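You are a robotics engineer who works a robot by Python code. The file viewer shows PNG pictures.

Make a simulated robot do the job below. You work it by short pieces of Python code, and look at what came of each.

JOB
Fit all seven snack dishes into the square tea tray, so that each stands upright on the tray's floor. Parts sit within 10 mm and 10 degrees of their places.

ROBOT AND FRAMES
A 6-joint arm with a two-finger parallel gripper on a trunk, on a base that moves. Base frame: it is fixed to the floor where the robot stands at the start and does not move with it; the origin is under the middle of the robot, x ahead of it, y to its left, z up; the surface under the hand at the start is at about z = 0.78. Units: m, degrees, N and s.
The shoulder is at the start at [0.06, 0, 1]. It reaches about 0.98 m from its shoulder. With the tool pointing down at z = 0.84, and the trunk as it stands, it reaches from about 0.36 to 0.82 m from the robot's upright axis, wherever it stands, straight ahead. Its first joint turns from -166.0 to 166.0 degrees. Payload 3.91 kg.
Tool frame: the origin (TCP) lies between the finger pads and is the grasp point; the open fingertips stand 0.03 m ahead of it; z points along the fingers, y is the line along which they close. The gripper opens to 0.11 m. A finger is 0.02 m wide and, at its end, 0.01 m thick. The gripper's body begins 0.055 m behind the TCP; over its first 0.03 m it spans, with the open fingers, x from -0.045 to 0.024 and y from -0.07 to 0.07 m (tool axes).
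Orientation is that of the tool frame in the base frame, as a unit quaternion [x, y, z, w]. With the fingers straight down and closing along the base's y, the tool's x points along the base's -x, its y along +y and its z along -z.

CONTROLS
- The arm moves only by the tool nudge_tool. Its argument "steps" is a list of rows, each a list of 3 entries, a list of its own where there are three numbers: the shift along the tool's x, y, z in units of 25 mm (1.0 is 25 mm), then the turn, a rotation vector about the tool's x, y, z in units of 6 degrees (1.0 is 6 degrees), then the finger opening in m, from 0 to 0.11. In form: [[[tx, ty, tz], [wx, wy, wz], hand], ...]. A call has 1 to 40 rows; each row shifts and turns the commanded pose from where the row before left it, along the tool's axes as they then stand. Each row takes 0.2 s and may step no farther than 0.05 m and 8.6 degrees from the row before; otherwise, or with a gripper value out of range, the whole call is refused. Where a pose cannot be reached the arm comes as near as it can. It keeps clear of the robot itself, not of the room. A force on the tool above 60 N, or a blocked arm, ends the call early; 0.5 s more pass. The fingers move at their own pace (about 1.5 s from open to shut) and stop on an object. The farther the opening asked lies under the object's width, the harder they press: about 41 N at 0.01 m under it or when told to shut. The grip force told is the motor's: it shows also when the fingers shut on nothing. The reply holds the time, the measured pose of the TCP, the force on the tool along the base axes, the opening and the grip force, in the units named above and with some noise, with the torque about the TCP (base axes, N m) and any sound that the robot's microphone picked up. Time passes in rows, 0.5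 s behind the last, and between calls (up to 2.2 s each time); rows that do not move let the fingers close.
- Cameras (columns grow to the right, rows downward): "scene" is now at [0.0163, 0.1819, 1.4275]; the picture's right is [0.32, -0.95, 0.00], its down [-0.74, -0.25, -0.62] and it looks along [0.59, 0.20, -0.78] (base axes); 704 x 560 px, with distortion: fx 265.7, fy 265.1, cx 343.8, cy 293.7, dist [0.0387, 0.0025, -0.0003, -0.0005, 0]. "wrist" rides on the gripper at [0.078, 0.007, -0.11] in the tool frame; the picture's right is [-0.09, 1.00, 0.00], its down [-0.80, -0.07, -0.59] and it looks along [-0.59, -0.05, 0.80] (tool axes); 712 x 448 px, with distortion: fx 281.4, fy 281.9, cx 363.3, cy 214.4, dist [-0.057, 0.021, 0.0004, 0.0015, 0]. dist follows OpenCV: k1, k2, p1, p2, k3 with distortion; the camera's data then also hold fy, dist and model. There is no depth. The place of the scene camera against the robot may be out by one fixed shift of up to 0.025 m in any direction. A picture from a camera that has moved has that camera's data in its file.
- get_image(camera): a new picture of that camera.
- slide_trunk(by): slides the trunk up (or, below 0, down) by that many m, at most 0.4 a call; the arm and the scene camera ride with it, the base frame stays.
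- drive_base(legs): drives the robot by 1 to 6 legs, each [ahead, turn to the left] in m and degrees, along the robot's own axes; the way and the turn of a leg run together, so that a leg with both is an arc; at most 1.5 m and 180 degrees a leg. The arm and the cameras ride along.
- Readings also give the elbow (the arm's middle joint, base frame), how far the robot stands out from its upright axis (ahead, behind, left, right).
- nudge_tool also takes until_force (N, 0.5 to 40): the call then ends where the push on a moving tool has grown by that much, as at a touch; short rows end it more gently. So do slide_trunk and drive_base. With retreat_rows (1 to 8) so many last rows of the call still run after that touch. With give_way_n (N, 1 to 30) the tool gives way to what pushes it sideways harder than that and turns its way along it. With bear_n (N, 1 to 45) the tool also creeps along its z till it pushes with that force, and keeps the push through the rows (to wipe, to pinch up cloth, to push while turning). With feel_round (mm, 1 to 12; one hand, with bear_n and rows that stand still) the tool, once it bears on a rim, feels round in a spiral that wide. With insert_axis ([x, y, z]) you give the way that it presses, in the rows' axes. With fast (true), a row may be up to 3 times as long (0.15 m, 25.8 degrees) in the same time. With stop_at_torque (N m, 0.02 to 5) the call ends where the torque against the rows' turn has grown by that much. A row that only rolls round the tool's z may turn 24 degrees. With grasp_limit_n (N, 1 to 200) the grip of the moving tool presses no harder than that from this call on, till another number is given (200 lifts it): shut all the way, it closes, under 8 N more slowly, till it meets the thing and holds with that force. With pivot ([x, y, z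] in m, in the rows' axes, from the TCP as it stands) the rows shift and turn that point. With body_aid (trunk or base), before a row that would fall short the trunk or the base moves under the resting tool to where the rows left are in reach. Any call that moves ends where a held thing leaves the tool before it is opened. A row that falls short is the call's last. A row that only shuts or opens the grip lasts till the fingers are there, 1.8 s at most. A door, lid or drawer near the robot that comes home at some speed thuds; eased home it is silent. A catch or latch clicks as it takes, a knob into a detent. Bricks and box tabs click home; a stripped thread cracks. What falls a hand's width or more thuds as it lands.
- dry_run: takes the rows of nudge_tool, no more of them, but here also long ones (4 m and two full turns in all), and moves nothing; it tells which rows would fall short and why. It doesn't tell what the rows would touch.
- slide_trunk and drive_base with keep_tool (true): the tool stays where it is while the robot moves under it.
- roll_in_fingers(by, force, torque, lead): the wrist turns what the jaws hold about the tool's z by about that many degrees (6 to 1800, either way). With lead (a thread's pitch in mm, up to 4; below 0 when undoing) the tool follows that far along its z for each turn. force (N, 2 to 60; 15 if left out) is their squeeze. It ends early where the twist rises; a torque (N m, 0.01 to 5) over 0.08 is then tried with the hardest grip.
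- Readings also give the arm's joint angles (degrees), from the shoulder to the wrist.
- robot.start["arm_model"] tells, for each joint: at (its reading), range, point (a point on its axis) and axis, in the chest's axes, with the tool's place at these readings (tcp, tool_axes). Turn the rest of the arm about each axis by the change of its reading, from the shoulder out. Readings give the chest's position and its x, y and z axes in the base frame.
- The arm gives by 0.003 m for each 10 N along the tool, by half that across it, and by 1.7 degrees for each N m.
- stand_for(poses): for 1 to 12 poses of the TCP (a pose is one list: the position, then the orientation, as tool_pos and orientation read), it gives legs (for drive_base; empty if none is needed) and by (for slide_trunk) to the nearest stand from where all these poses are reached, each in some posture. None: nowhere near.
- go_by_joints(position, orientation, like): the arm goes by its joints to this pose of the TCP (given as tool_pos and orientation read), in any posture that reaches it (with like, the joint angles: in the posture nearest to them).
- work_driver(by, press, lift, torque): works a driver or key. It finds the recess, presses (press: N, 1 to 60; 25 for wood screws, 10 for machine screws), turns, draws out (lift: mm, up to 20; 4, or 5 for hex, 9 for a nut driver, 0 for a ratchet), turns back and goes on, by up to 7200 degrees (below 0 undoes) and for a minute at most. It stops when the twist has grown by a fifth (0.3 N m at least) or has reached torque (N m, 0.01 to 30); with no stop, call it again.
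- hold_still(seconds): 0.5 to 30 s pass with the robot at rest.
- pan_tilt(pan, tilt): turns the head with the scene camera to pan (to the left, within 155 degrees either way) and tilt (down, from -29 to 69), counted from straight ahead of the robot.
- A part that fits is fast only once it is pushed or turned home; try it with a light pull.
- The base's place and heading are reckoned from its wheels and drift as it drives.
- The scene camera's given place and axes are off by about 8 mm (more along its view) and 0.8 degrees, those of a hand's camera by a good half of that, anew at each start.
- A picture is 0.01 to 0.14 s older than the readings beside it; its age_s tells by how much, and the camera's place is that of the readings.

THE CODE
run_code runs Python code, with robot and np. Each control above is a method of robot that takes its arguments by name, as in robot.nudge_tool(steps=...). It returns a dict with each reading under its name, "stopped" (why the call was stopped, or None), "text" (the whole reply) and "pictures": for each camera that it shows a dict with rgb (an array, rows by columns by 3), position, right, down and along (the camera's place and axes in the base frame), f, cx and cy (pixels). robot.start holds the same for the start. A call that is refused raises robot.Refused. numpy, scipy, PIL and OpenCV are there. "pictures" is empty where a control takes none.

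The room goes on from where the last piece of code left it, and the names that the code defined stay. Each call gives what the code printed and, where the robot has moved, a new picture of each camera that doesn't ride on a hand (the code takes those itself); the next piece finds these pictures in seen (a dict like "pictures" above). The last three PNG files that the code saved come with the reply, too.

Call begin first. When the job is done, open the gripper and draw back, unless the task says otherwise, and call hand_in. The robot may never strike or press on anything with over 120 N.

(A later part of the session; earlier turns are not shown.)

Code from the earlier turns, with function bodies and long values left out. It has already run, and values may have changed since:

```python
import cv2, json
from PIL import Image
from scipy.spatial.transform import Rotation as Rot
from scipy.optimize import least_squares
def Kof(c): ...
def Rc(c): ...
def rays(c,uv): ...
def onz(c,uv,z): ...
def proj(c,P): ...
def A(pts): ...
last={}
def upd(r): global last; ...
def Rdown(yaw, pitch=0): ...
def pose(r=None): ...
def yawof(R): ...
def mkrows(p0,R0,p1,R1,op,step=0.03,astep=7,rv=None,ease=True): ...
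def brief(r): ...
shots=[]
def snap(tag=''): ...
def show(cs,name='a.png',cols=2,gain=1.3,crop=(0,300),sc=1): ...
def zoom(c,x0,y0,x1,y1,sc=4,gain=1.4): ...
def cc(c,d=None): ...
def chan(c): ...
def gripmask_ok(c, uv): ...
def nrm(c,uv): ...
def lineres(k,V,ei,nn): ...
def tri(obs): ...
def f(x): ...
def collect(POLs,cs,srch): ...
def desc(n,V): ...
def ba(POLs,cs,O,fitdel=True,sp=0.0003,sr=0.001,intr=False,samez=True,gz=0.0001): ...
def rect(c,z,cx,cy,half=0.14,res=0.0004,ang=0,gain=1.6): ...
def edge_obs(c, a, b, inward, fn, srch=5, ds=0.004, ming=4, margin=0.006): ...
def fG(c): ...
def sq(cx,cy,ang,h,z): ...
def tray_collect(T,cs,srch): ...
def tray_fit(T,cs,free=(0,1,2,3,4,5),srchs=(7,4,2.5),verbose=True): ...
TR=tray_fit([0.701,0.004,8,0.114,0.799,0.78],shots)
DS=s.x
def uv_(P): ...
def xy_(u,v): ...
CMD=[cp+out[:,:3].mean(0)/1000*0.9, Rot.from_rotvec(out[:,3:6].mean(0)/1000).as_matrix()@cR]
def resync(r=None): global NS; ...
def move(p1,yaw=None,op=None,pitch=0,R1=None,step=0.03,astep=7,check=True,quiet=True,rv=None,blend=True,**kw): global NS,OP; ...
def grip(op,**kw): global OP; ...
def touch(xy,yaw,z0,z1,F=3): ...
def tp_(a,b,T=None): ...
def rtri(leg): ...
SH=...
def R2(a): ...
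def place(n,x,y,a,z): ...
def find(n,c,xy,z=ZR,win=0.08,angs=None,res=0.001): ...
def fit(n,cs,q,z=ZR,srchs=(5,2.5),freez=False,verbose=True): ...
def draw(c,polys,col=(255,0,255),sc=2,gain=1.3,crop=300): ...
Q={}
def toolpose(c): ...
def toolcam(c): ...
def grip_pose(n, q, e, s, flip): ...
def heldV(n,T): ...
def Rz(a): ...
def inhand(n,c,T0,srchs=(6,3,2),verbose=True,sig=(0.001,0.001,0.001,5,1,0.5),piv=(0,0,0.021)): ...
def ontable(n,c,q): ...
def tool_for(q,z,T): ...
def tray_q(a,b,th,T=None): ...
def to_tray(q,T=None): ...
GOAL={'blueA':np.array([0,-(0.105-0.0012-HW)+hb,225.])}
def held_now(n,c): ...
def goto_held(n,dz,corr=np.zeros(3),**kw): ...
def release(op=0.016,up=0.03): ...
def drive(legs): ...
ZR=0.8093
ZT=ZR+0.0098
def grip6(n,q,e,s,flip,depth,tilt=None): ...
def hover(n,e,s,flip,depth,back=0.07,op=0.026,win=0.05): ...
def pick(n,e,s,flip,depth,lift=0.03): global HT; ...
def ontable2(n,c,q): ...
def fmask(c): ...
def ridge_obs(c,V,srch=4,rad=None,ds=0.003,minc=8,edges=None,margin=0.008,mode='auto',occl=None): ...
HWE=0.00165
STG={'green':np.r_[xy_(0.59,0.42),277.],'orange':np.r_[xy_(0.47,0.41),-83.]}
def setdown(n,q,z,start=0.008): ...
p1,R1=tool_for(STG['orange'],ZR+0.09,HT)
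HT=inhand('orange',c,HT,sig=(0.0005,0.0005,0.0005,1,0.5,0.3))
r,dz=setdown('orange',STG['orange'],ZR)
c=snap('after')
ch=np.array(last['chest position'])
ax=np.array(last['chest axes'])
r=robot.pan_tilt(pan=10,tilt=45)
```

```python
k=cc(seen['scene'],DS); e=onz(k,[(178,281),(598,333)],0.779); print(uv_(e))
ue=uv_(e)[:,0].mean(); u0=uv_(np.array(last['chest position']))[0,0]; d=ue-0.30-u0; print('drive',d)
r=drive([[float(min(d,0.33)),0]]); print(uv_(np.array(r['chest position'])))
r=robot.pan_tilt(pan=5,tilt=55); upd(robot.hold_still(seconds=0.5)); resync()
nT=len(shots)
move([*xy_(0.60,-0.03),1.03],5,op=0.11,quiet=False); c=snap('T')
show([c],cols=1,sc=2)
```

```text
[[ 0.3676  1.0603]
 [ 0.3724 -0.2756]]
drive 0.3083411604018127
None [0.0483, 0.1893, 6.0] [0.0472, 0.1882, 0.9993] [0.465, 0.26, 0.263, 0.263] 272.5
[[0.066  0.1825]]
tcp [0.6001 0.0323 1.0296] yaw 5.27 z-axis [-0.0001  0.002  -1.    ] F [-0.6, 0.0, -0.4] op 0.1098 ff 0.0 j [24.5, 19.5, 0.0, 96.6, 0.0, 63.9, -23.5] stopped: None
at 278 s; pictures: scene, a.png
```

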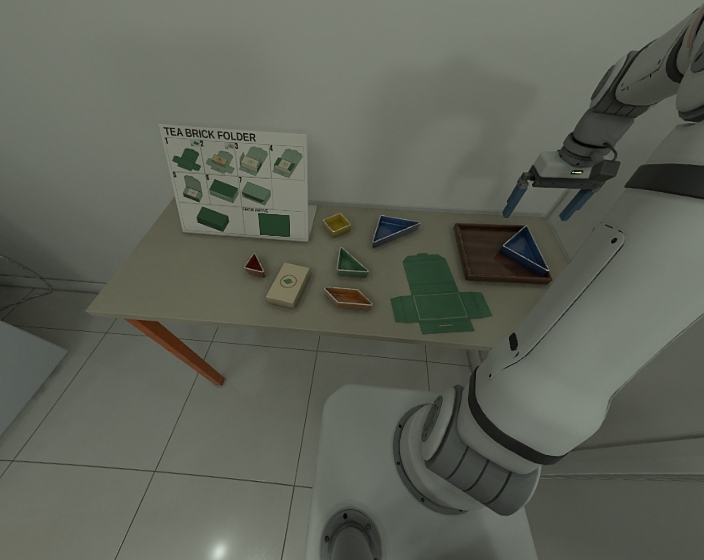

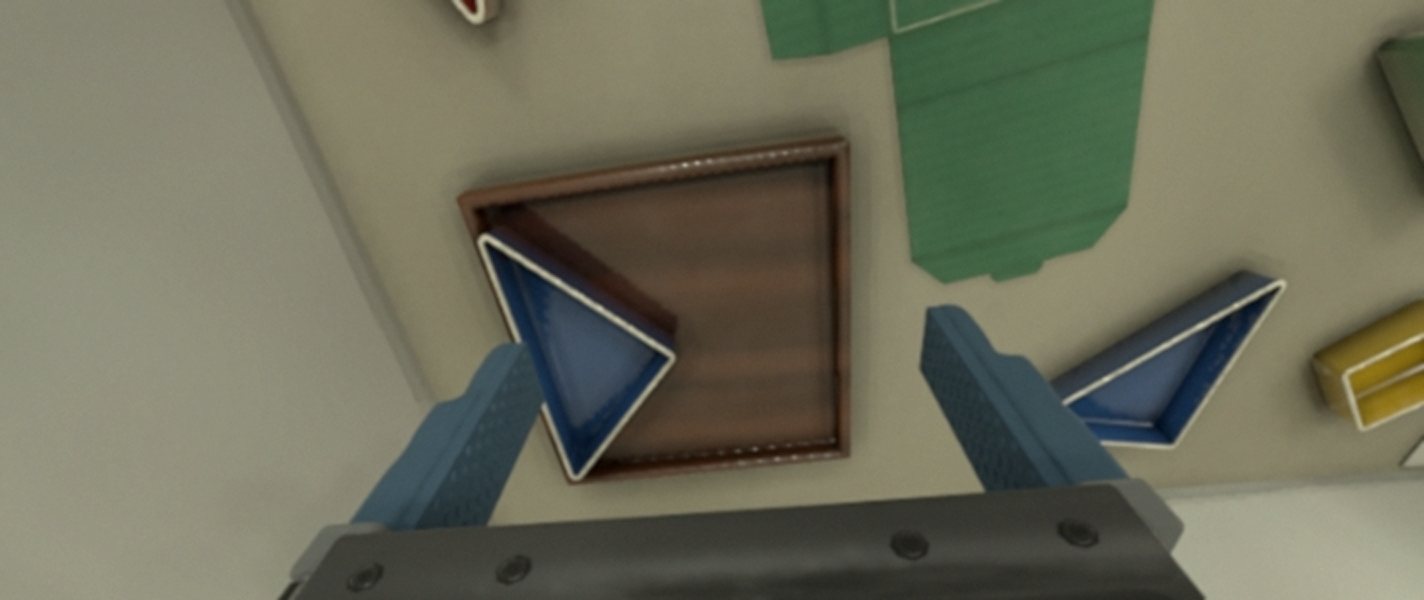

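```python
TR0=TR.copy(); Q0=dict(Q)
q,scr=find('blueA',c,Q['blueA'][:2],z=ZT,win=0.06,angs=np.arange(222,243,1.)); q=fit('blueA',[c],q,z=ZT); print(q-Q0['blueA'])
rot=q[2]-Q0['blueA'][2]
def newframe(qq): return np.r_[R2(rot)@(qq[:2]-Q0['blueA'][:2])+q[:2],qq[2]+rot]
TR[:3]=newframe(TR0[:3]); print(TR)
for n in('blueB','yellow','red2'): Q[n]=np.r_[newframe(Q0[n]),ZR]
for (a,b,z,y) in [(-0.03,0,0.97,5),(-0.02,0.02,0.96,45),(0.0,0.02,0.97,95),(0.02,0.02,0.96,140),(0.0,0.0,0.99,50),(-0.01,0,0.96,-45),(0,-0.01,0.97,-85),(0.01,-0.01,0.96,-130)]:
    move([*tp_(a,b),z],y,op=0.0); snap('T')
cs=shots[nT+1:]
Q['blueA']=fit('blueA',cs,q,z=ZT,freez=True)
T1=tray_fit(TR,cs,free=(0,1,2),srchs=(5,2.5)); T2=tray_fit(TR,cs,free=(0,1,2,3,4),srchs=(5,2.5))
print(to_tray(Q['blueA'],T1),to_tray(Q['blueA'],T2))
for c_ in cs: fit('blueA',[c_],q,z=ZT)
show([rect(c,0.8051,T1[0],T1[1],ang=T1[2],gain=1.8,res=0.0008) for c in cs],gain=1,cols=4)
```

```text
blueA [  0.7096  -0.0676 232.3974   0.8191] pts [59 52 59] med|res| 0.27 edge res [-0.21, -0.98, -0.24]
[ 0.0006 -0.0003 -0.3453  0.0012]
[0.7011 0.0012 7.1555 0.113  0.8051 0.7784]
blueA [  0.7093  -0.0656 232.8295   0.8164] pts [362 400 367] med|res| 0.48 edge res [-0.07, -0.07, -0.06]
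tray [0.7001 0.0026 7.1291 0.113  0.8051 0.7784]
[(0, 0, 1, 31, -0.0), (0, 1, 1, 51, 0.5), (0, 3, 1, 54, -0.3), (1, 0, 1, 40, 0.1), (1, 1, 1, 41, 0.9), (1, 2, 1, 23, 1.0), (1, 3, 1, 35, -0.7), (2, 0, 1, 42, 1.1), (2, 1, 1, 37, -1.1), (2, 2, 1, 38, 0.2), (3, 1, 1, 29, -2.0), (3, 2, 1, 29, -0.6), (4, 0, 1, 36, -1.2), (4, 1, 1, 47, -0.4), (4, 3, 1, 31, 1.0), (5, 0, 1, 54, -0.4), (5, 1, 1, 22, 2.4), (5, 2, 1, 35, 0.9), (6, 0, 1, 28, 0.5), (6, 2, 1, 45, -1.0), (6, 3, 1, 11, -0.1), (7, 1, 1, 32, -1.0), (7, 2, 1, 23, -2.1), (7, 3, 1, 13, 1.0)]
tray [0.7008 0.0028 7.2023 0.1152 0.7996 0.7784]
[(0, 0, 1, 28, 0.9), (0, 1, 1, 52, 0.1), (0, 3, 1, 55, 0.1), (1, 0, 1, 37, 0.9), (1, 1, 1, 42, 1.2), (1, 2, 1, 24, -0.6), (1, 3, 1, 35, -0.8), (2, 0, 1, 45, 0.7), (2, 1, 1, 37, -0.4), (2, 2, 1, 26, 0.7), (3, 1, 1, 30, -1.3), (3, 2, 1, 53, 0.6), (4, 0, 1, 36, -1.1), (4, 1, 1, 47, -0.0), (4, 2, 1, 25, 1.9), (4, 3, 1, 31, -0.0), (5, 0, 1, 55, 0.0), (5, 1, 1, 24, 0.0), (5, 2, 1, 35, 0.5), (6, 0, 1, 31, -0.4), (6, 2, 1, 38, -0.2), (6, 3, 1, 6, 0.3), (7, 1, 1, 29, -1.9), (7, 2, 1, 36, -0.9)]
[  0.0007  -0.0688 225.7004] [ -0.0001  -0.0689 225.6272]
blueA [  0.7096  -0.0647 232.7035   0.8191] pts [59 85 33] med|res| 0.24 edge res [-0.17, -0.24, -0.58]
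blueA [  0.7091  -0.0641 232.5658   0.8191] pts [41 63 59] med|res| 0.19 edge res [-0.24, -0.18, -0.17]
blueA [  0.7096  -0.0664 232.6135   0.8191] pts [33  0 46] med|res| 0.05 edge res [-0.02, None, -0.0]
blueA [  0.7092  -0.0671 232.4966   0.8191] pts [59 42 34] med|res| 0.18 edge res [-0.11, -0.2, -0.16]
blueA [  0.7074  -0.0653 232.6834   0.8191] pts [36 55 59] med|res| 0.30 edge res [-0.46, -0.32, -0.25]
blueA [  0.7093  -0.064  232.6808   0.8191] pts [59 44 12] med|res| 0.14 edge res [-0.07, -0.2, -1.09]
blueA [  0.7096  -0.0645 232.7587   0.8191] pts [59 46 59] med|res| 0.22 edge res [-0.16, -0.78, -0.16]
blueA [  0.71    -0.0656 232.4176   0.8191] pts [15 65 59] med|res| 0.14 edge res [-1.15, -0.15, -0.08]
at 301 s; pictures: scene, a.png
```

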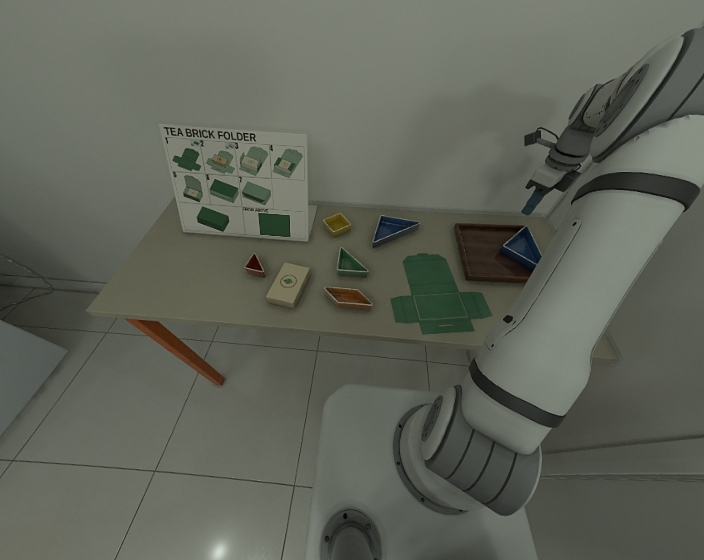

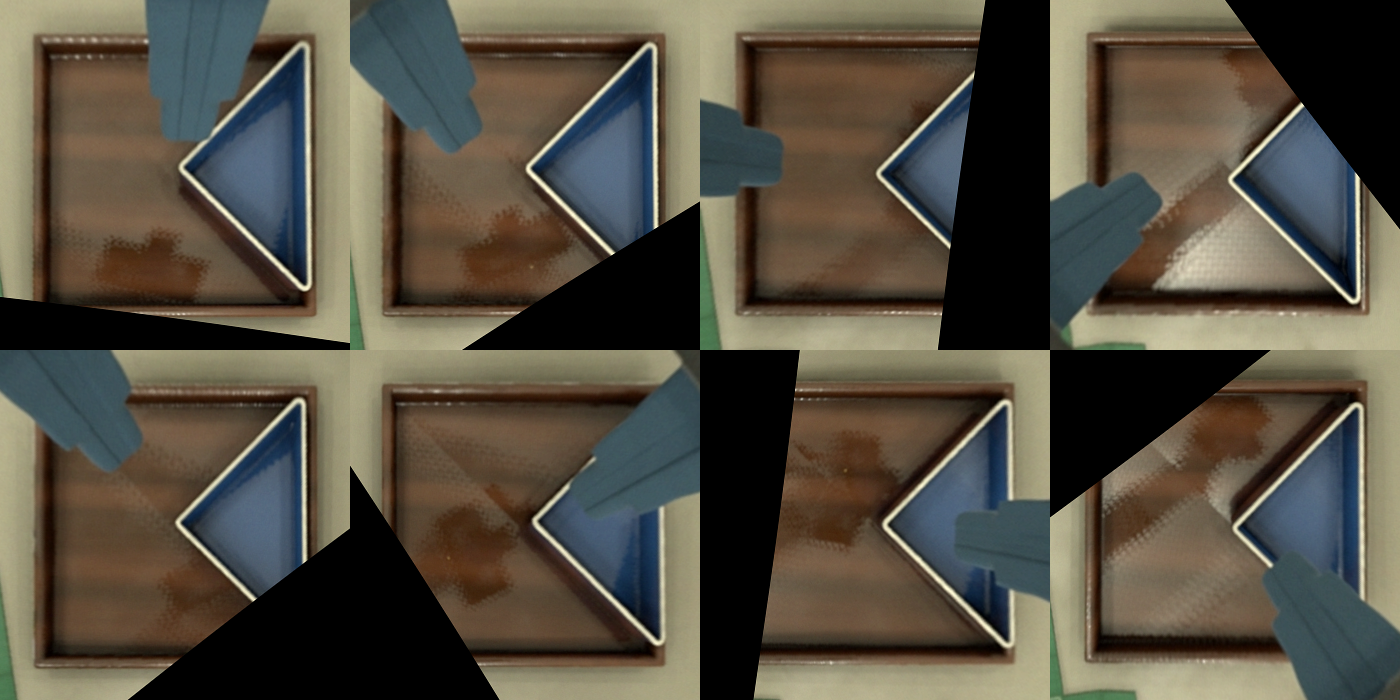

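```python
from scipy.optimize import minimize
TR[:3]=[0.7004,0.0027,7.22]
Q['blueA']=fit('blueA',cs,Q['blueA'],z=ZT)
h=0.1034
NOM={'blueA':(0,-2*h/3,225),'blueB':(2*h/3,0,315),'red2':(-h/3,0,135),'yellow':(0,h/2,45),'red1':(h/2,5*h/6,45),'orange':(-3*h/4,-h/4,270),'green':(-2*h/3,2*h/3,270)}
def outline(n,q):
    # outer rim outline with the rounded corners cut
    V=SH[n]; N=len(V); P=[]
    for i in range(N):
        a,b,c_=V[i-1],V[i],V[(i+1)%N]; e0=(b-a)/np.linalg.norm(b-a); e1=(c_-b)/np.linalg.norm(c_-b)
        n0=np.array([e0[1],-e0[0]]); n1=np.array([e1[1],-e1[0]]); cor=b+HWE*(n0+n1)/(1+n0@n1)
        cut=0.004 if e0@e1<-0.3 else 0.001
        P+=[cor-e0*cut,cor+e1*cut]
    return np.array(P)@R2(q[2]).T+q[:2]
def gap(Pa,Pb):
    best=-1
    for X,Y in((Pa,Pb),(Pb,Pa)):
        E=np.roll(X,-1,0)-X; Nn=np.c_[E[:,1],-E[:,0]]/np.linalg.norm(E,axis=1)[:,None]
        best=max(best,((Y@Nn.T).min(0)-(X*Nn).sum(1)).max())
    return best
HIN=0.1055
ADJ=[('blueA','blueB'),('blueA','red2'),('blueA','orange'),('blueB','yellow'),('blueB','red1'),('red2','yellow'),('red2','orange'),('yellow','red1'),('yellow','green'),('orange','green'),('blueA','yellow'),('blueB','red2')]
WAL={'blueA':[(0,-1)],'blueB':[(1,0),(0,1),(0,-1)],'red1':[(0,1),(1,0)],'orange':[(-1,0),(0,-1)],'green':[(-1,0),(0,1)]}
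def gaps(L):
    P={n:outline(n,np.array(L[n])) for n in L}; g={}
    for a,b in ADJ:
        if a in L and b in L: g[(a,b)]=gap(P[a],P[b])
    for n in L:
        for d in WAL.get(n,[]): g[(n,d)]=HIN-(P[n]@np.array(d)).max()
    return g
def solve(fixed,nxt=None,gn=None):
    fr=[n for n in NOM if n not in fixed]
    def lay(x):
        L={n:np.array(v[:3]) for n,v in fixed.items()}
        for i,n in enumerate(fr): L[n]=np.array(NOM[n])+[x[2*i]/1000,x[2*i+1]/1000,0]
        return L
    def cost(x):
        g=gaps(lay(x)); c=0
        for (a,b),v in g.items():
            if a in fixed and (b in fixed or not isinstance(b,str)): continue
            early=nxt in(a,b) and all((y in fixed) or y==nxt or not isinstance(y,str) for y in(a,b))
            c+=np.exp(-(v*1000+(0.6 if early else 0))/0.35)
        return np.log(c)
    s=minimize(cost,np.zeros(2*len(fr)),method='BFGS'); L=lay(s.x)
    print({(k[0],k[1]):round(v*1000,1) for k,v in gaps(L).items()}); return L
PLACED={'blueA':to_tray(Q['blueA'])}
L=solve(PLACED,'blueB'); print(L)
im=np.full((600,600,3),255,np.uint8)
f_=lambda P:np.round(np.c_[300-P[:,1]*2500,300-P[:,0]*2500]*16).astype(np.int32)
cv2.polylines(im,[f_(np.array([[1,1],[1,-1],[-1,-1],[-1,1]])*HIN)],True,(0,0,0),1,cv2.LINE_AA,4)
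for n in L: cv2.polylines(im,[f_(outline(n,L[n]))],True,(200,0,0),1,cv2.LINE_AA,4); cv2.putText(im,n,(int(275-L[n][1]*2500),int(300-L[n][0]*2500)),0,0.5,(0,0,0))
Image.fromarray(im).save('a.png')
```

```text
blueA [  0.7091  -0.0648 232.7346   0.8191] pts [363 401 363] med|res| 0.57 edge res [-0.38, -0.35, -0.28]
{('blueA', 'blueB'): np.float64(1.5), ('blueA', 'red2'): np.float64(2.2), ('blueA', 'orange'): np.float64(2.1), ('blueB', 'yellow'): np.float64(2.6), ('blueB', 'red1'): np.float64(2.2), ('red2', 'yellow'): np.float64(2.2), ('red2', 'orange'): np.float64(2.0), ('yellow', 'red1'): np.float64(2.2), ('yellow', 'green'): np.float64(2.5), ('orange', 'green'): np.float64(2.1), ('blueA', 'yellow'): np.float64(3.9), ('blueB', 'red2'): np.float64(5.7), ('blueA', (0, -1)): np.float64(2.4), ('blueB', (1, 0)): np.float64(1.3), ('blueB', (0, 1)): np.float64(6.9), ('blueB', (0, -1)): np.float64(6.8), ('red1', (0, 1)): np.float64(2.0), ('red1', (1, 0)): np.float64(5.2), ('orange', (-1, 0)): np.float64(2.0), ('orange', (0, -1)): np.float64(6.7), ('green', (-1, 0)): np.float64(2.2), ('green', (0, 1)): np.float64(2.2)}
{'blueA': array([  0.0001,  -0.0681, 225.5146]), 'blueB': array([  0.07  ,  -0.0001, 315.    ]), 'red2': array([ -0.0345,   0.0011, 135.    ]), 'yellow': array([ 0.0008,  0.0525, 45.    ]), 'red1': array([ 0.0534,  0.0866, 45.    ]), 'orange': array([ -0.0784,  -0.026 , 270.    ]), 'green': array([ -0.07,   0.07, 270.  ])}
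at 301 s; pictures: a.png
```

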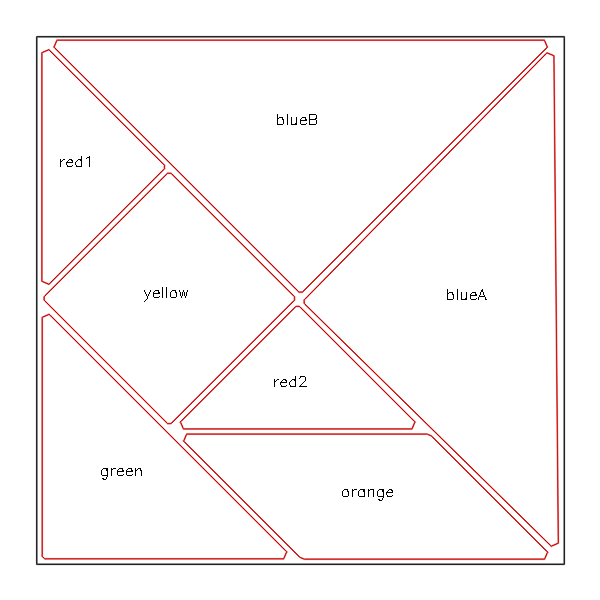

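```python
import inspect
_ro=ridge_obs
def ridge_obs(c,V,**kw):
    o=_ro(c,V,**kw)
    if not len(o): return o
    # blur makes a thin rim look wider: move the centre out by that much
    k=cc(c); up=np.cross(V[1]-V[0],V[2]-V[1]); up/=np.linalg.norm(up)
    d=rays(k,o[:,1:3]); P=k['position']+d*(((V[0]-k['position'])@up)/(d@up))[:,None]
    E=np.roll(V,-1,0)-V; E/=np.linalg.norm(E,axis=1)[:,None]; e=E[o[:,0].astype(int)]; ow=np.cross(e,up)
    uv=proj(k,P); t=proj(k,P+e*1e-4)-uv; t/=np.linalg.norm(t,axis=1)[:,None]; nr=np.c_[-t[:,1],t[:,0]]
    hw=((proj(k,P+ow*HWE)-uv)*nr).sum(1); h=np.abs(hw)
    o[:,1:3]+=nr*(np.sign(hw)*((h**4+1.6**4)**0.25-h))[:,None]
    return o
Q['blueA']=fit('blueA',cs,Q['blueA'],z=ZT,freez=True); Q['blueA']=fit('blueA',cs,Q['blueA'],z=ZT); print(to_tray(Q['blueA']))
GP=np.array([[x,y,z] for x in(-0.045,0.03) for y in(-0.075,0.075) for z in(-0.055,-0.13)]+[[0.105,y,z] for y in(-0.02,0.035) for z in(-0.085,-0.14)]+[[0.06*np.cos(a),0.06*np.sin(a),z] for a in np.arange(0,6.28,0.5) for z in(-0.14,-0.26)])
def clear(p_,R_):
    U=uv_(GP@R_.T+p_); return 'umax %.3f vmin %.3f vmax %.3f'%(U[:,0].max(),U[:,1].min(),U[:,1].max())
print(clear(*grip6('blueB',Q['blueB'],0,0.046,1,0.016)),'|',clear(*grip6('blueB',Q['blueB'],2,0.092,1,0.016)))
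move([*xy_(0.66,0.1),0.98],-60,op=0.026)
if hover('blueB',0,0.046,1,0.016): pick('blueB',0,0.046,1,0.016)
```

```text
blueA [  0.7092  -0.0655 232.7763   0.8171] pts [362 400 367] med|res| 0.45 edge res [0.06, 0.1, 0.04]
blueA [  0.7091  -0.0648 232.7341   0.8191] pts [363 401 363] med|res| 0.61 edge res [-0.16, 0.01, -0.04]
[  0.0001  -0.0681 225.5141]
umax 0.839 vmin 0.227 vmax 0.394 | umax 0.903 vmin 0.186 vmax 0.355
found [  0.7363   0.3363 175.4922] 31.171556
blueB [  0.7361   0.3366 175.5717   0.8093] pts [59 85 39] med|res| 0.15 edge res [-0.13, -0.12, -0.27]
shift [-0.0011  0.0023  0.0795  0.    ]
blueB [  0.7368   0.3371 175.539    0.8093] pts [59 84 39] med|res| 0.19 edge res [-0.12, -0.14, -1.25]
blueB [  0.7365   0.3364 175.5599   0.8093] pts [59 84 17] med|res| 0.11 edge res [-0.06, -0.08, -0.92]
in hand: d(mm) [ 0.03 -0.09  0.78] d(deg) [-0.03  0.01 -0.01] pts [117 169  45] res [0.0, -0.03, -0.03] med 0.07 t [-0.0007 -0.0474  0.02  ] up [ 0.0005 -0.0797 -0.9968] yaw 0.20
wall point in tool [-0.0008 -0.0015  0.0163]
tcp [0.7392 0.3828 0.8258] yaw -4.36 z-axis [-0.007  -0.0777 -0.997 ] F [-0.6, 0.5, 0.2] op 0.0035 ff 40.7 j [-11.6, 52.7, 0.0, 72.5, -4.9, 56.6, 24.9] stopped: None
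tcp [0.7396 0.3836 0.8544] yaw -4.24 z-axis [-0.005  -0.0818 -0.9966] F [-0.4, 0.1, -1.8] op 0.0035 ff 40.5 j [-11.8, 50.6, 0.0, 71.8, -5.1, 59.5, 24.9] stopped: None
mean force [-0.02, 0.01, -1.89] [0.07, -0.01, 0.0]
in hand: d(mm) [-0.2   0.8   0.09] d(deg) [ 0.28 -0.    0.  ] pts [ 60 169  38] res [-0.01, -0.03, -0.03] med 0.09 t [-0.0009 -0.045   0.0198] up [ 0.0006 -0.0748 -0.9972] yaw 0.20
at 318 s; pictures: scene, b.png, a.png
```

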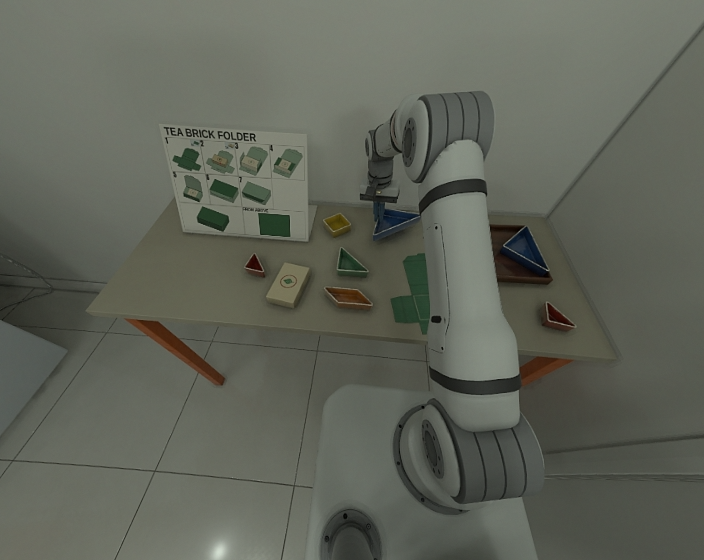

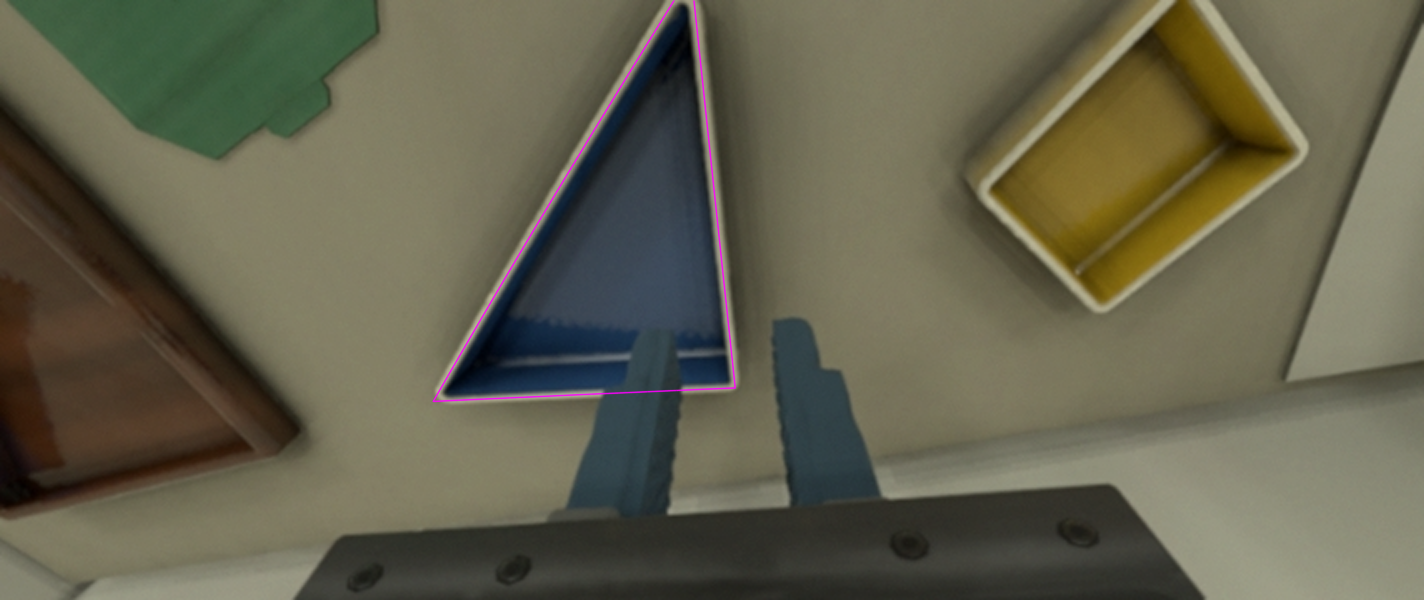

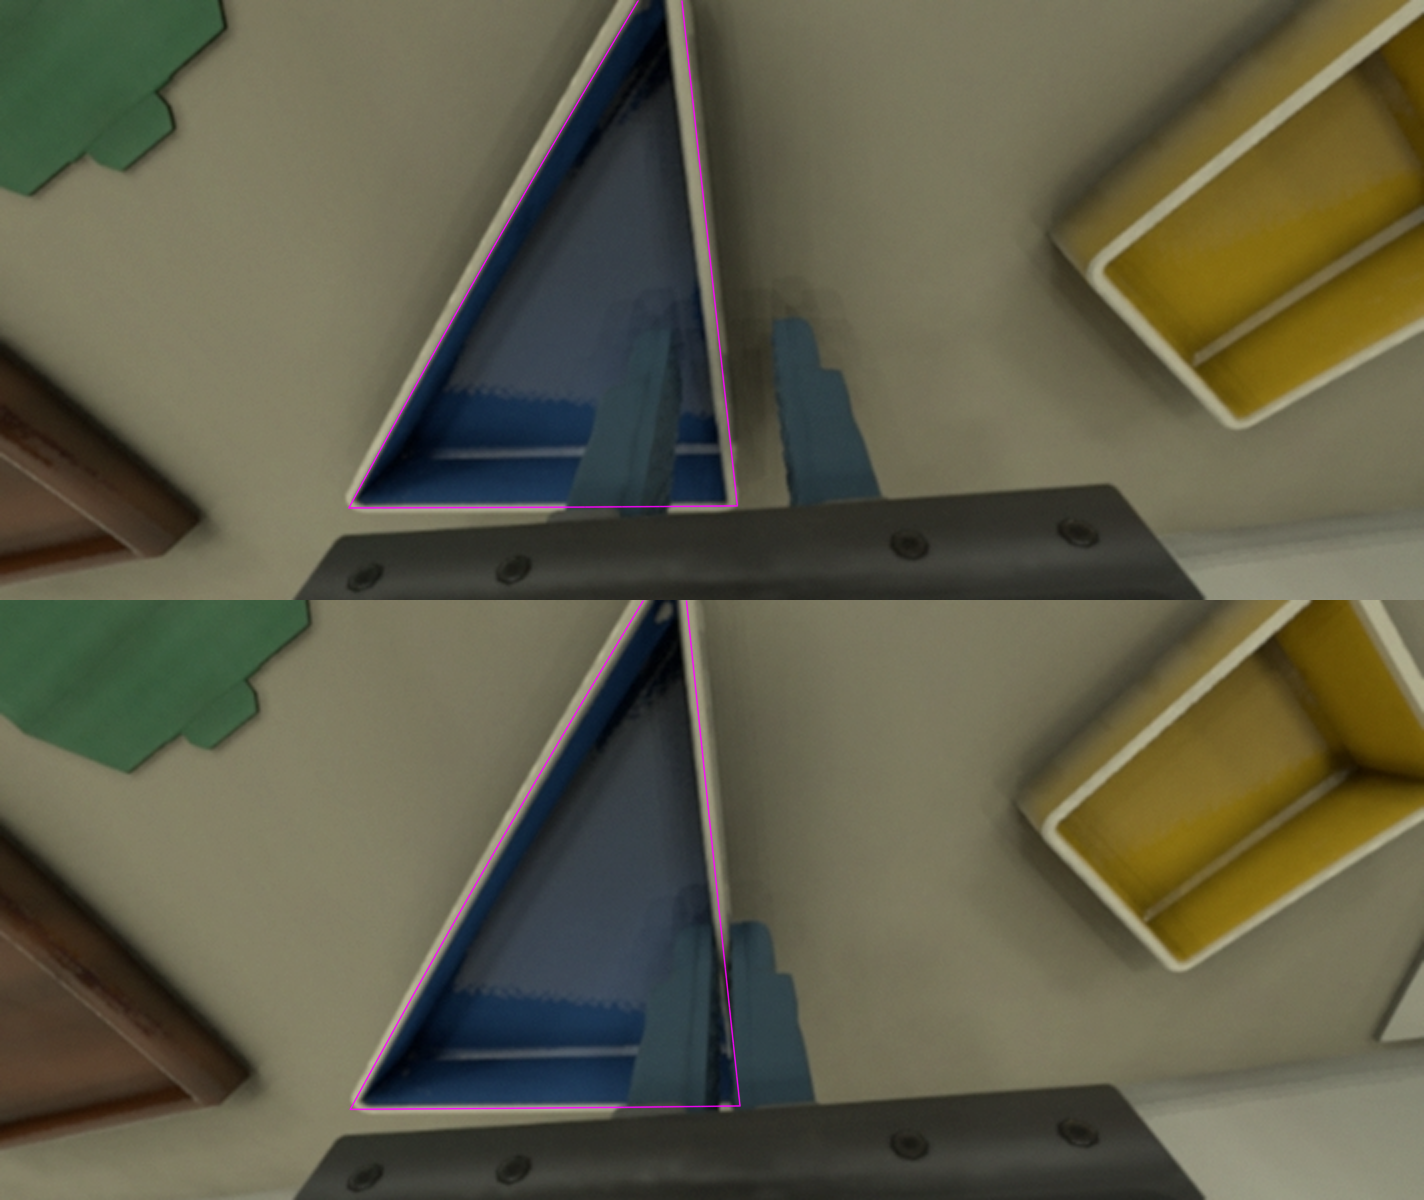

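```python
STG['blueB']=np.r_[xy_(0.772,0.255),322.]
p1,R1=tool_for(STG['blueB'],ZR+0.07,HT); print(uv_(p1),yawof(R1),clear(p1,R1),uv_(place('blueB',*STG['blueB'],0)))
move(CMD[0]+[0,0,0.06],step=0.015)
move([*xy_(0.63,0.24),0.92],step=0.025)
move([*xy_(0.63,0.22),0.92],R1=R1,astep=6)
move(p1,R1=R1,step=0.02); c=snap('stage')
HT=inhand('blueB',c,HT,sig=(0.0005,0.0005,0.0005,1,0.5,0.3))
r,dz=setdown('blueB',STG['blueB'],ZR)
assert r['stopped'] and dz<0.004
move(CMD[0]-[0,0,0.0007],blend=False); release(op=0.02)
move(CMD[0]+[0,0,0.05]); c=snap('after')
Q['blueB']=fit('blueB',[c],STG['blueB'],z=ZR); print('error',Q['blueB'][:3]-STG['blueB'])
move([*xy_(0.70,0.26),0.92],90)
print(clear(*grip6('blueB',Q['blueB'],2,0.092,1,0.016)))
if hover('blueB',2,0.092,1,0.016): pick('blueB',2,0.092,1,0.016)
```

```text
[[0.7407 0.2208]] 142.19075261030474 umax 0.826 vmin 0.116 vmax 0.303 [[0.707  0.2536]
 [0.8065 0.1582]
 [0.8025 0.3532]]
in hand: d(mm) [-0.1  -0.02  0.11] d(deg) [ 0.07  0.03 -0.05] pts [ 60 169  30] res [-0.05, -0.02, -0.13] med 0.06 t [-0.001  -0.045   0.0199] up [-0.0001 -0.0736 -0.9973] yaw 0.15
tcp [0.7146 0.2927 0.8266] yaw 142.25 z-axis [ 0.0504  0.061  -0.9969] F [0.3, 0.2, -2.0] op 0.0035 ff 41.1 j [-2.1, 44.7, 0.0, 88.8, 4.3, 43.2, -137.0] stopped: stopped in row 12: the force on the tool changed by as much as was asked; the commanded pose now lies on the row's line, as far along as the tool got
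held at [  0.7413   0.3319 322.0809] dz 5.862789896649012e-05 [-0.0043 -0.0015  1.    ] [-0.24, 0.23, -1.72]
blueB [  0.742    0.333  322.1261   0.8093] pts [59 85 39] med|res| 0.07 edge res [-0.04, -0.02, -0.08]
error [-0.0002  0.0013  0.1261]
umax 0.820 vmin 0.204 vmax 0.380
found [  0.741    0.333  322.1261] 34.776276
blueB [  0.7412   0.3333 321.9891   0.8093] pts [59 62 59] med|res| 0.28 edge res [-0.16, -0.42, -0.2]
shift [-0.0008  0.0002 -0.1369  0.    ]
blueB [  0.7425   0.3331 322.1799   0.8093] pts [59 54 51] med|res| 0.12 edge res [0.06, 0.1, 0.08]
blueB [  0.7418   0.3327 322.0476   0.8093] pts [59 54 40] med|res| 0.34 edge res [-0.12, -0.41, -0.24]
in hand: d(mm) [-0.13 -0.19  0.6 ] d(deg) [-0.04 -0.01 -0.07] pts [117 106  80] res [-0.01, -0.01, -0.01] med 0.08 t [ 0.001  -0.0468  0.0198] up [ 0.0007 -0.0801 -0.9967] yaw -89.96
wall point in tool [ 0.001  -0.001   0.0161]
tcp [0.7037 0.3623 0.8247] yaw 51.75 z-axis [ 0.0602 -0.0463 -0.9971] F [0.4, -1.0, 0.9] op 0.0035 ff 41.1 j [-10.7, 45.8, 0.0, 86.8, -5.1, 45.1, -31.3] stopped: None
tcp [0.706  0.3609 0.8532] yaw 51.75 z-axis [ 0.0602 -0.0463 -0.9971] F [-0.1, 0.5, -1.7] op 0.0035 ff 41.0 j [-10.5, 43.2, 0.0, 86.4, -4.9, 48.0, -31.8] stopped: None
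mean force [0.1, 0.01, -1.89] [0.01, 0.11, 0.0]
in hand: d(mm) [0.04 0.76 0.03] d(deg) [ 0.37 -0.16 -0.24] pts [117 116  21] res [0.01, -0.01, 0.01] med 0.06 t [ 0.0009 -0.0451  0.0195] up [ 0.0031 -0.0738 -0.9972] yaw -90.21
at 355 s; pictures: scene, b.png, a.png
```

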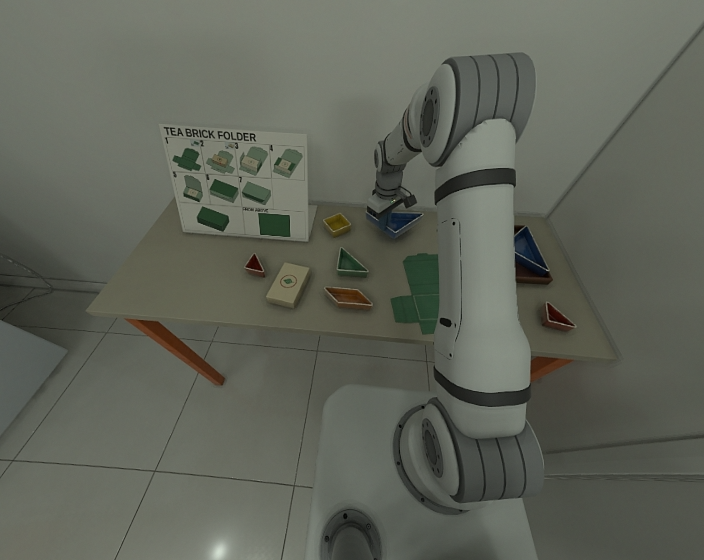

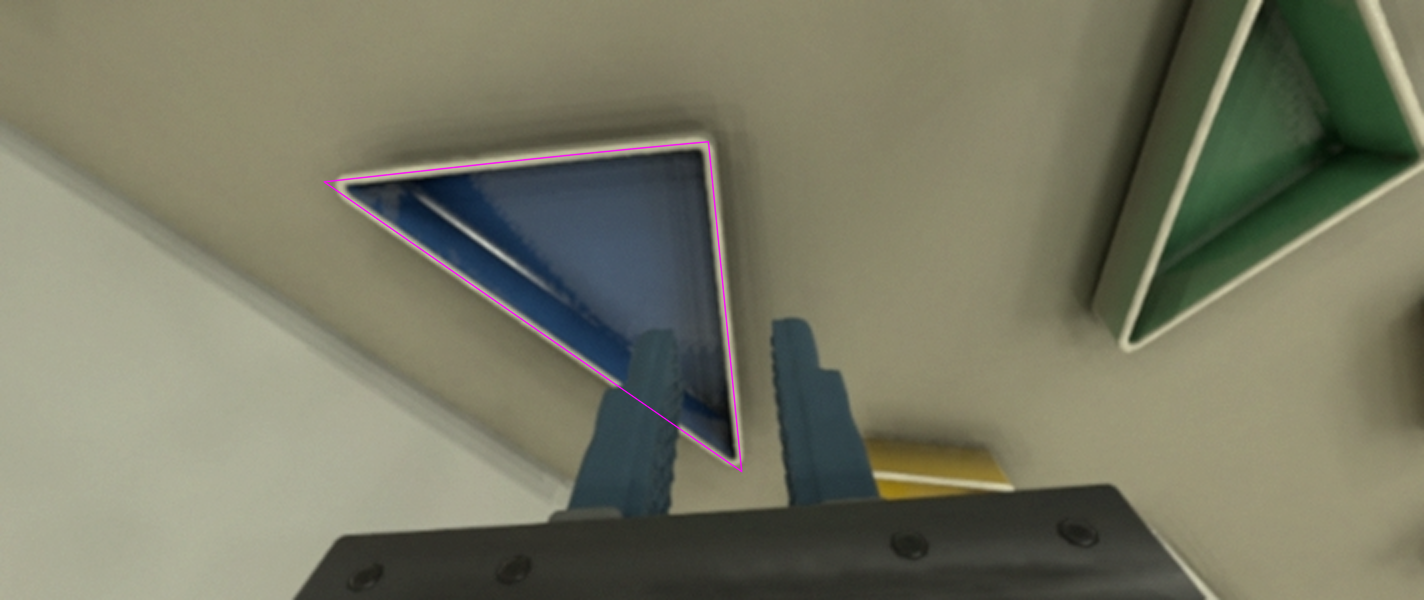

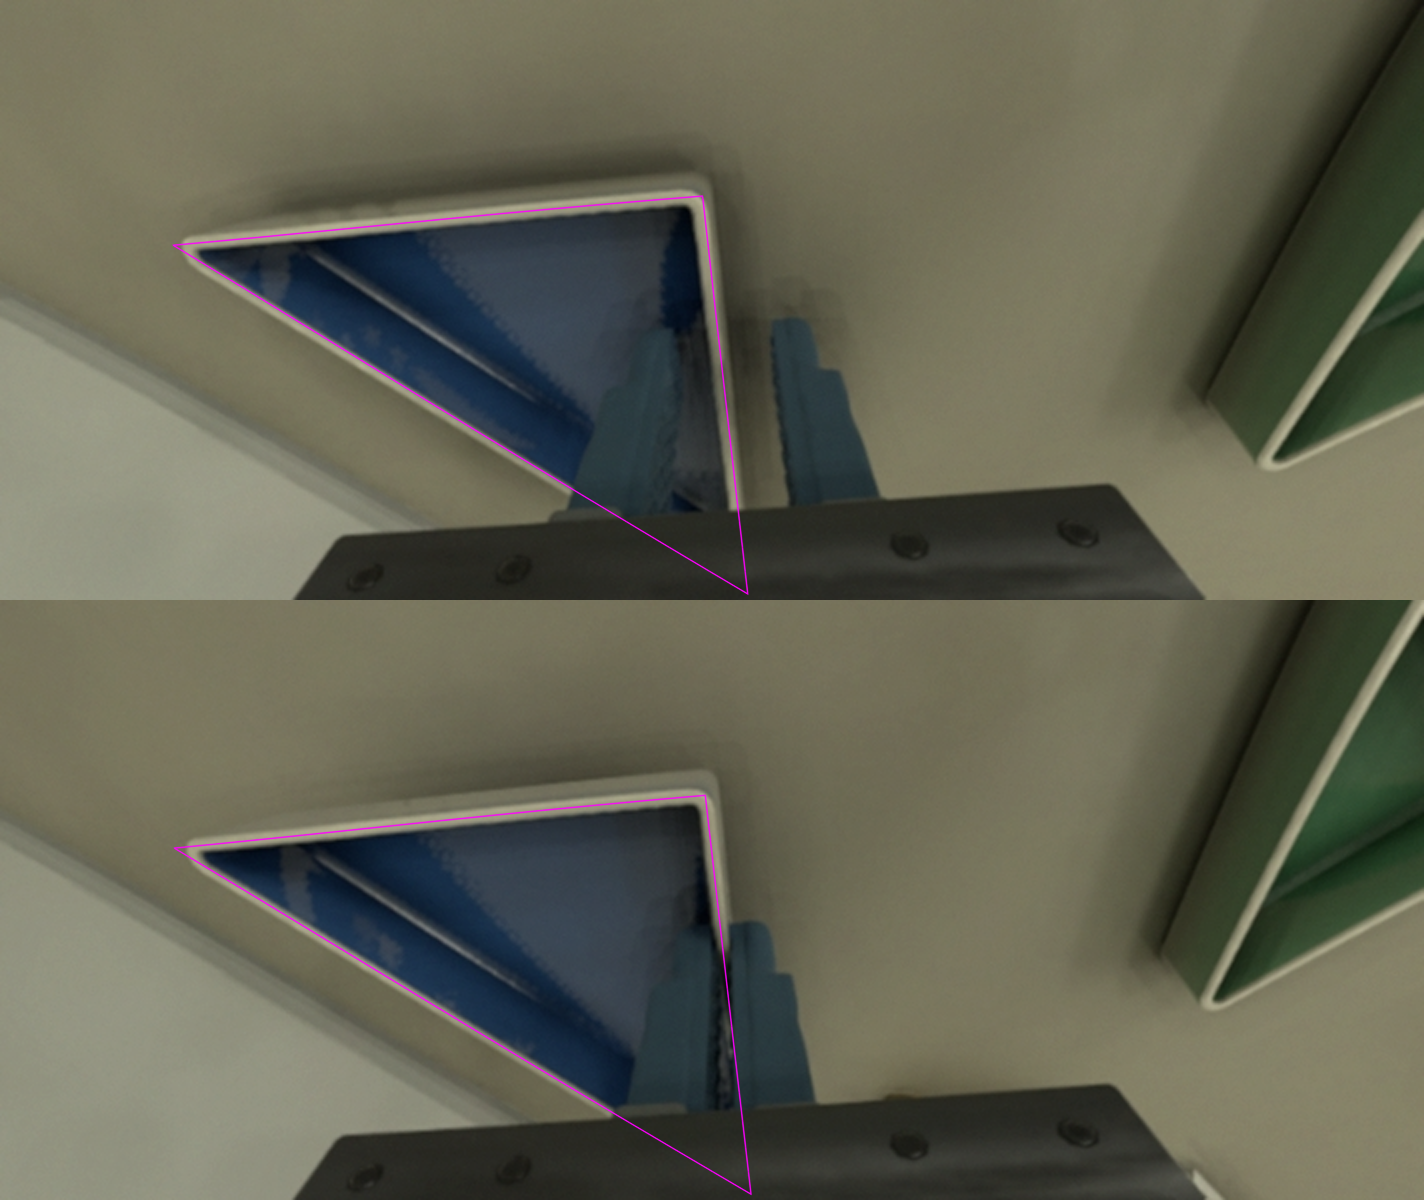

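```python
def held_occl(n,c):
    k=cc(toolcam(c)); V=heldV(n,HT); cen=V.mean(0); Vo=cen+(V-cen)*1.0; B=cen+(V-cen)*0.93-HT[0][:,2]*0.03
    P=np.vstack([X[i]+np.linspace(0,1,8)[:,None]*(X[(i+1)%len(X)]-X[i]) for X in(Vo,B) for i in range(len(X))])
    q=(P-k['position'])@Rc(k); P=P[(q[:,2]>0.02)&(np.hypot(q[:,0],q[:,1])<2*q[:,2])]
    m=np.zeros((448,712),np.uint8); cv2.fillConvexPoly(m,cv2.convexHull(np.round(proj(k,P)).astype(np.int32)),1)
    return cv2.dilate(m,np.ones((9,9),np.uint8))
def shifted(c,e,piv):
    o=dict(c); Re=Rot.from_rotvec(e[3:]).as_matrix()
    o['position']=piv+Re@(np.array(c['position'])-piv)+e[:3]; o['right'],o['down'],o['along']=(Re@Rc(c)).T
    return o
def register(c,occl=None,verbose=True):
    # corrects this picture's camera pose from the rims of the placed dishes
    piv=np.r_[c['tp'][:2],ZT]; x=np.zeros(6); sg=np.array([0.0012,0.0012,0.001,0.002,0.002,0.003])
    Vs={m:place(m,*tray_q(*PLACED[m][:3]),ZT) for m in PLACED}; chan(c)
    for srch in(4,2):
        c1=shifted(c,x,piv); O=[]
        for m,V in Vs.items():
            o=ridge_obs(c1,V,srch=srch,ds=0.002,occl=occl)
            if len(o)>=4:
                ei=o[:,0].astype(int); cnt=np.bincount(ei,minlength=4); O.append((m,ei,nrm(c,o[:,1:3]),np.sqrt(2/np.maximum(cnt[ei],15))/0.4))
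        if not O: print('no rims seen'); return c
        def f(y):
            k=cc(shifted(c,y,piv)); r=[]
            for m,ei,nn,w in O:
                d=lineres(k,Vs[m],ei,nn); r.append(w*np.sign(d)*np.sqrt(2*(np.sqrt(1+d*d)-1)))
            return np.r_[np.concatenate(r),y/sg]
        x=least_squares(f,x,x_scale=sg).x
    c1=shifted(c,x,piv)
    if verbose: print('register mm',np.round(x[:3]*1000,1),'deg',np.round(np.degrees(x[3:]),2),{m:[(int((ei==e).sum()),round(float(np.median(lineres(cc(c1),Vs[m],ei,nn)[ei==e])),1)) for e in np.unique(ei)] for m,ei,nn,w in O})
    return c1
def look(n,save='a.png'):
    global HT
    c=snap('ins'); HT=inhand(n,c,HT,sig=(0.0004,0.0004,0.0003,0.7,0.5,0.3))
    c1=register(c,held_occl(n,c)); q,z,up=held_now(n,c1); q=to_tray(q); err=q-GOAL[n]; err[2]=(err[2]+180)%360-180
    Lk=dict(PLACED); Lk[n]=q
    print('dz %.4f'%(z-ZT),'err mm/deg',np.round(err*[1000,1000,1],2),'up',up,'F',last['mean force'],'gaps',{(k[0] if k[0]!=n else k[1]):round(float(v*1000),1) for k,v in gaps(Lk).items() if n in k})
    pt,Rt=toolpose(c1)
    if save: Image.fromarray(draw(c1,[heldV(n,HT)@Rt.T+pt,sq(*TR[:3],HIN,TR[4])]+[place(m,*tray_q(*PLACED[m][:3]),ZT) for m in PLACED],gain=1.6)).save(save)
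    return err,z-ZT
def step_to(n,err,dz_now,dz,gain=1.0,F=2.5,step=0.002):
    # relative move: take out the seen error, then go down to dz
    p0,R0=CMD; cen=p0+R0@HT[1]; d=R2(TR[2])@(-gain*err[:2]); Re=Rz(-gain*err[2])
    p1=cen+Re@(p0-cen)+np.r_[d,0]
    move(p1,R1=Re@R0,blend=False)
    if dz is not None: return move(p1+[0,0,dz-dz_now],R1=Re@R0,step=step,until_force=F,blend=False)
PLACED={'blueA':to_tray(Q['blueA'])}
L=solve(PLACED,'blueB'); n='blueB'; GOAL[n]=L[n]+[0,0,0.2]
move(CMD[0]+[0,0,0.05],step=0.015)
p1,R1=tool_for(tray_q(*GOAL[n]),ZT+0.06,HT); print(clear(p1,R1))
move(p1,R1=R1,step=0.02)
goto_held(n,0.037,step=0.008,until_force=3)
err,dz=look(n)
```

```text
{('blueA', 'blueB'): np.float64(1.5), ('blueA', 'red2'): np.float64(2.2), ('blueA', 'orange'): np.float64(2.1), ('blueB', 'yellow'): np.float64(2.6), ('blueB', 'red1'): np.float64(2.2), ('red2', 'yellow'): np.float64(2.2), ('red2', 'orange'): np.float64(2.0), ('yellow', 'red1'): np.float64(2.2), ('yellow', 'green'): np.float64(2.6), ('orange', 'green'): np.float64(2.1), ('blueA', 'yellow'): np.float64(3.9), ('blueB', 'red2'): np.float64(5.7), ('blueA', (0, -1)): np.float64(2.4), ('blueB', (1, 0)): np.float64(1.3), ('blueB', (0, 1)): np.float64(6.9), ('blueB', (0, -1)): np.float64(6.8), ('red1', (0, 1)): np.float64(2.0), ('red1', (1, 0)): np.float64(5.2), ('orange', (-1, 0)): np.float64(2.0), ('orange', (0, -1)): np.float64(6.7), ('green', (-1, 0)): np.float64(2.2), ('green', (0, 1)): np.float64(2.2)}
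umax 0.817 vmin -0.119 vmax 0.057
in hand: d(mm) [0.   0.08 0.  ] d(deg) [ 0.06 -0.06 -0.  ] pts [117 116  21] res [0.02, 0.0, -0.08] med 0.06 t [ 0.0009 -0.045   0.0195] up [ 0.0041 -0.0728 -0.9973] yaw -90.22
register mm [-1.   0.6 -0.8] deg [0.02 0.   0.03] {'blueA': [(10, -0.0), (20, 0.1), (59, 0.0)]}
dz 0.0374 err mm/deg [0.06 2.29 0.12] up [-0.0025  0.0024  0.9999] F [-0.43, 0.11, -1.44] gaps {'blueA': 3.6, (1, 0): 0.7, (0, 1): 4.4, (0, -1): 9.2}
at 363 s; pictures: scene, a.png
```

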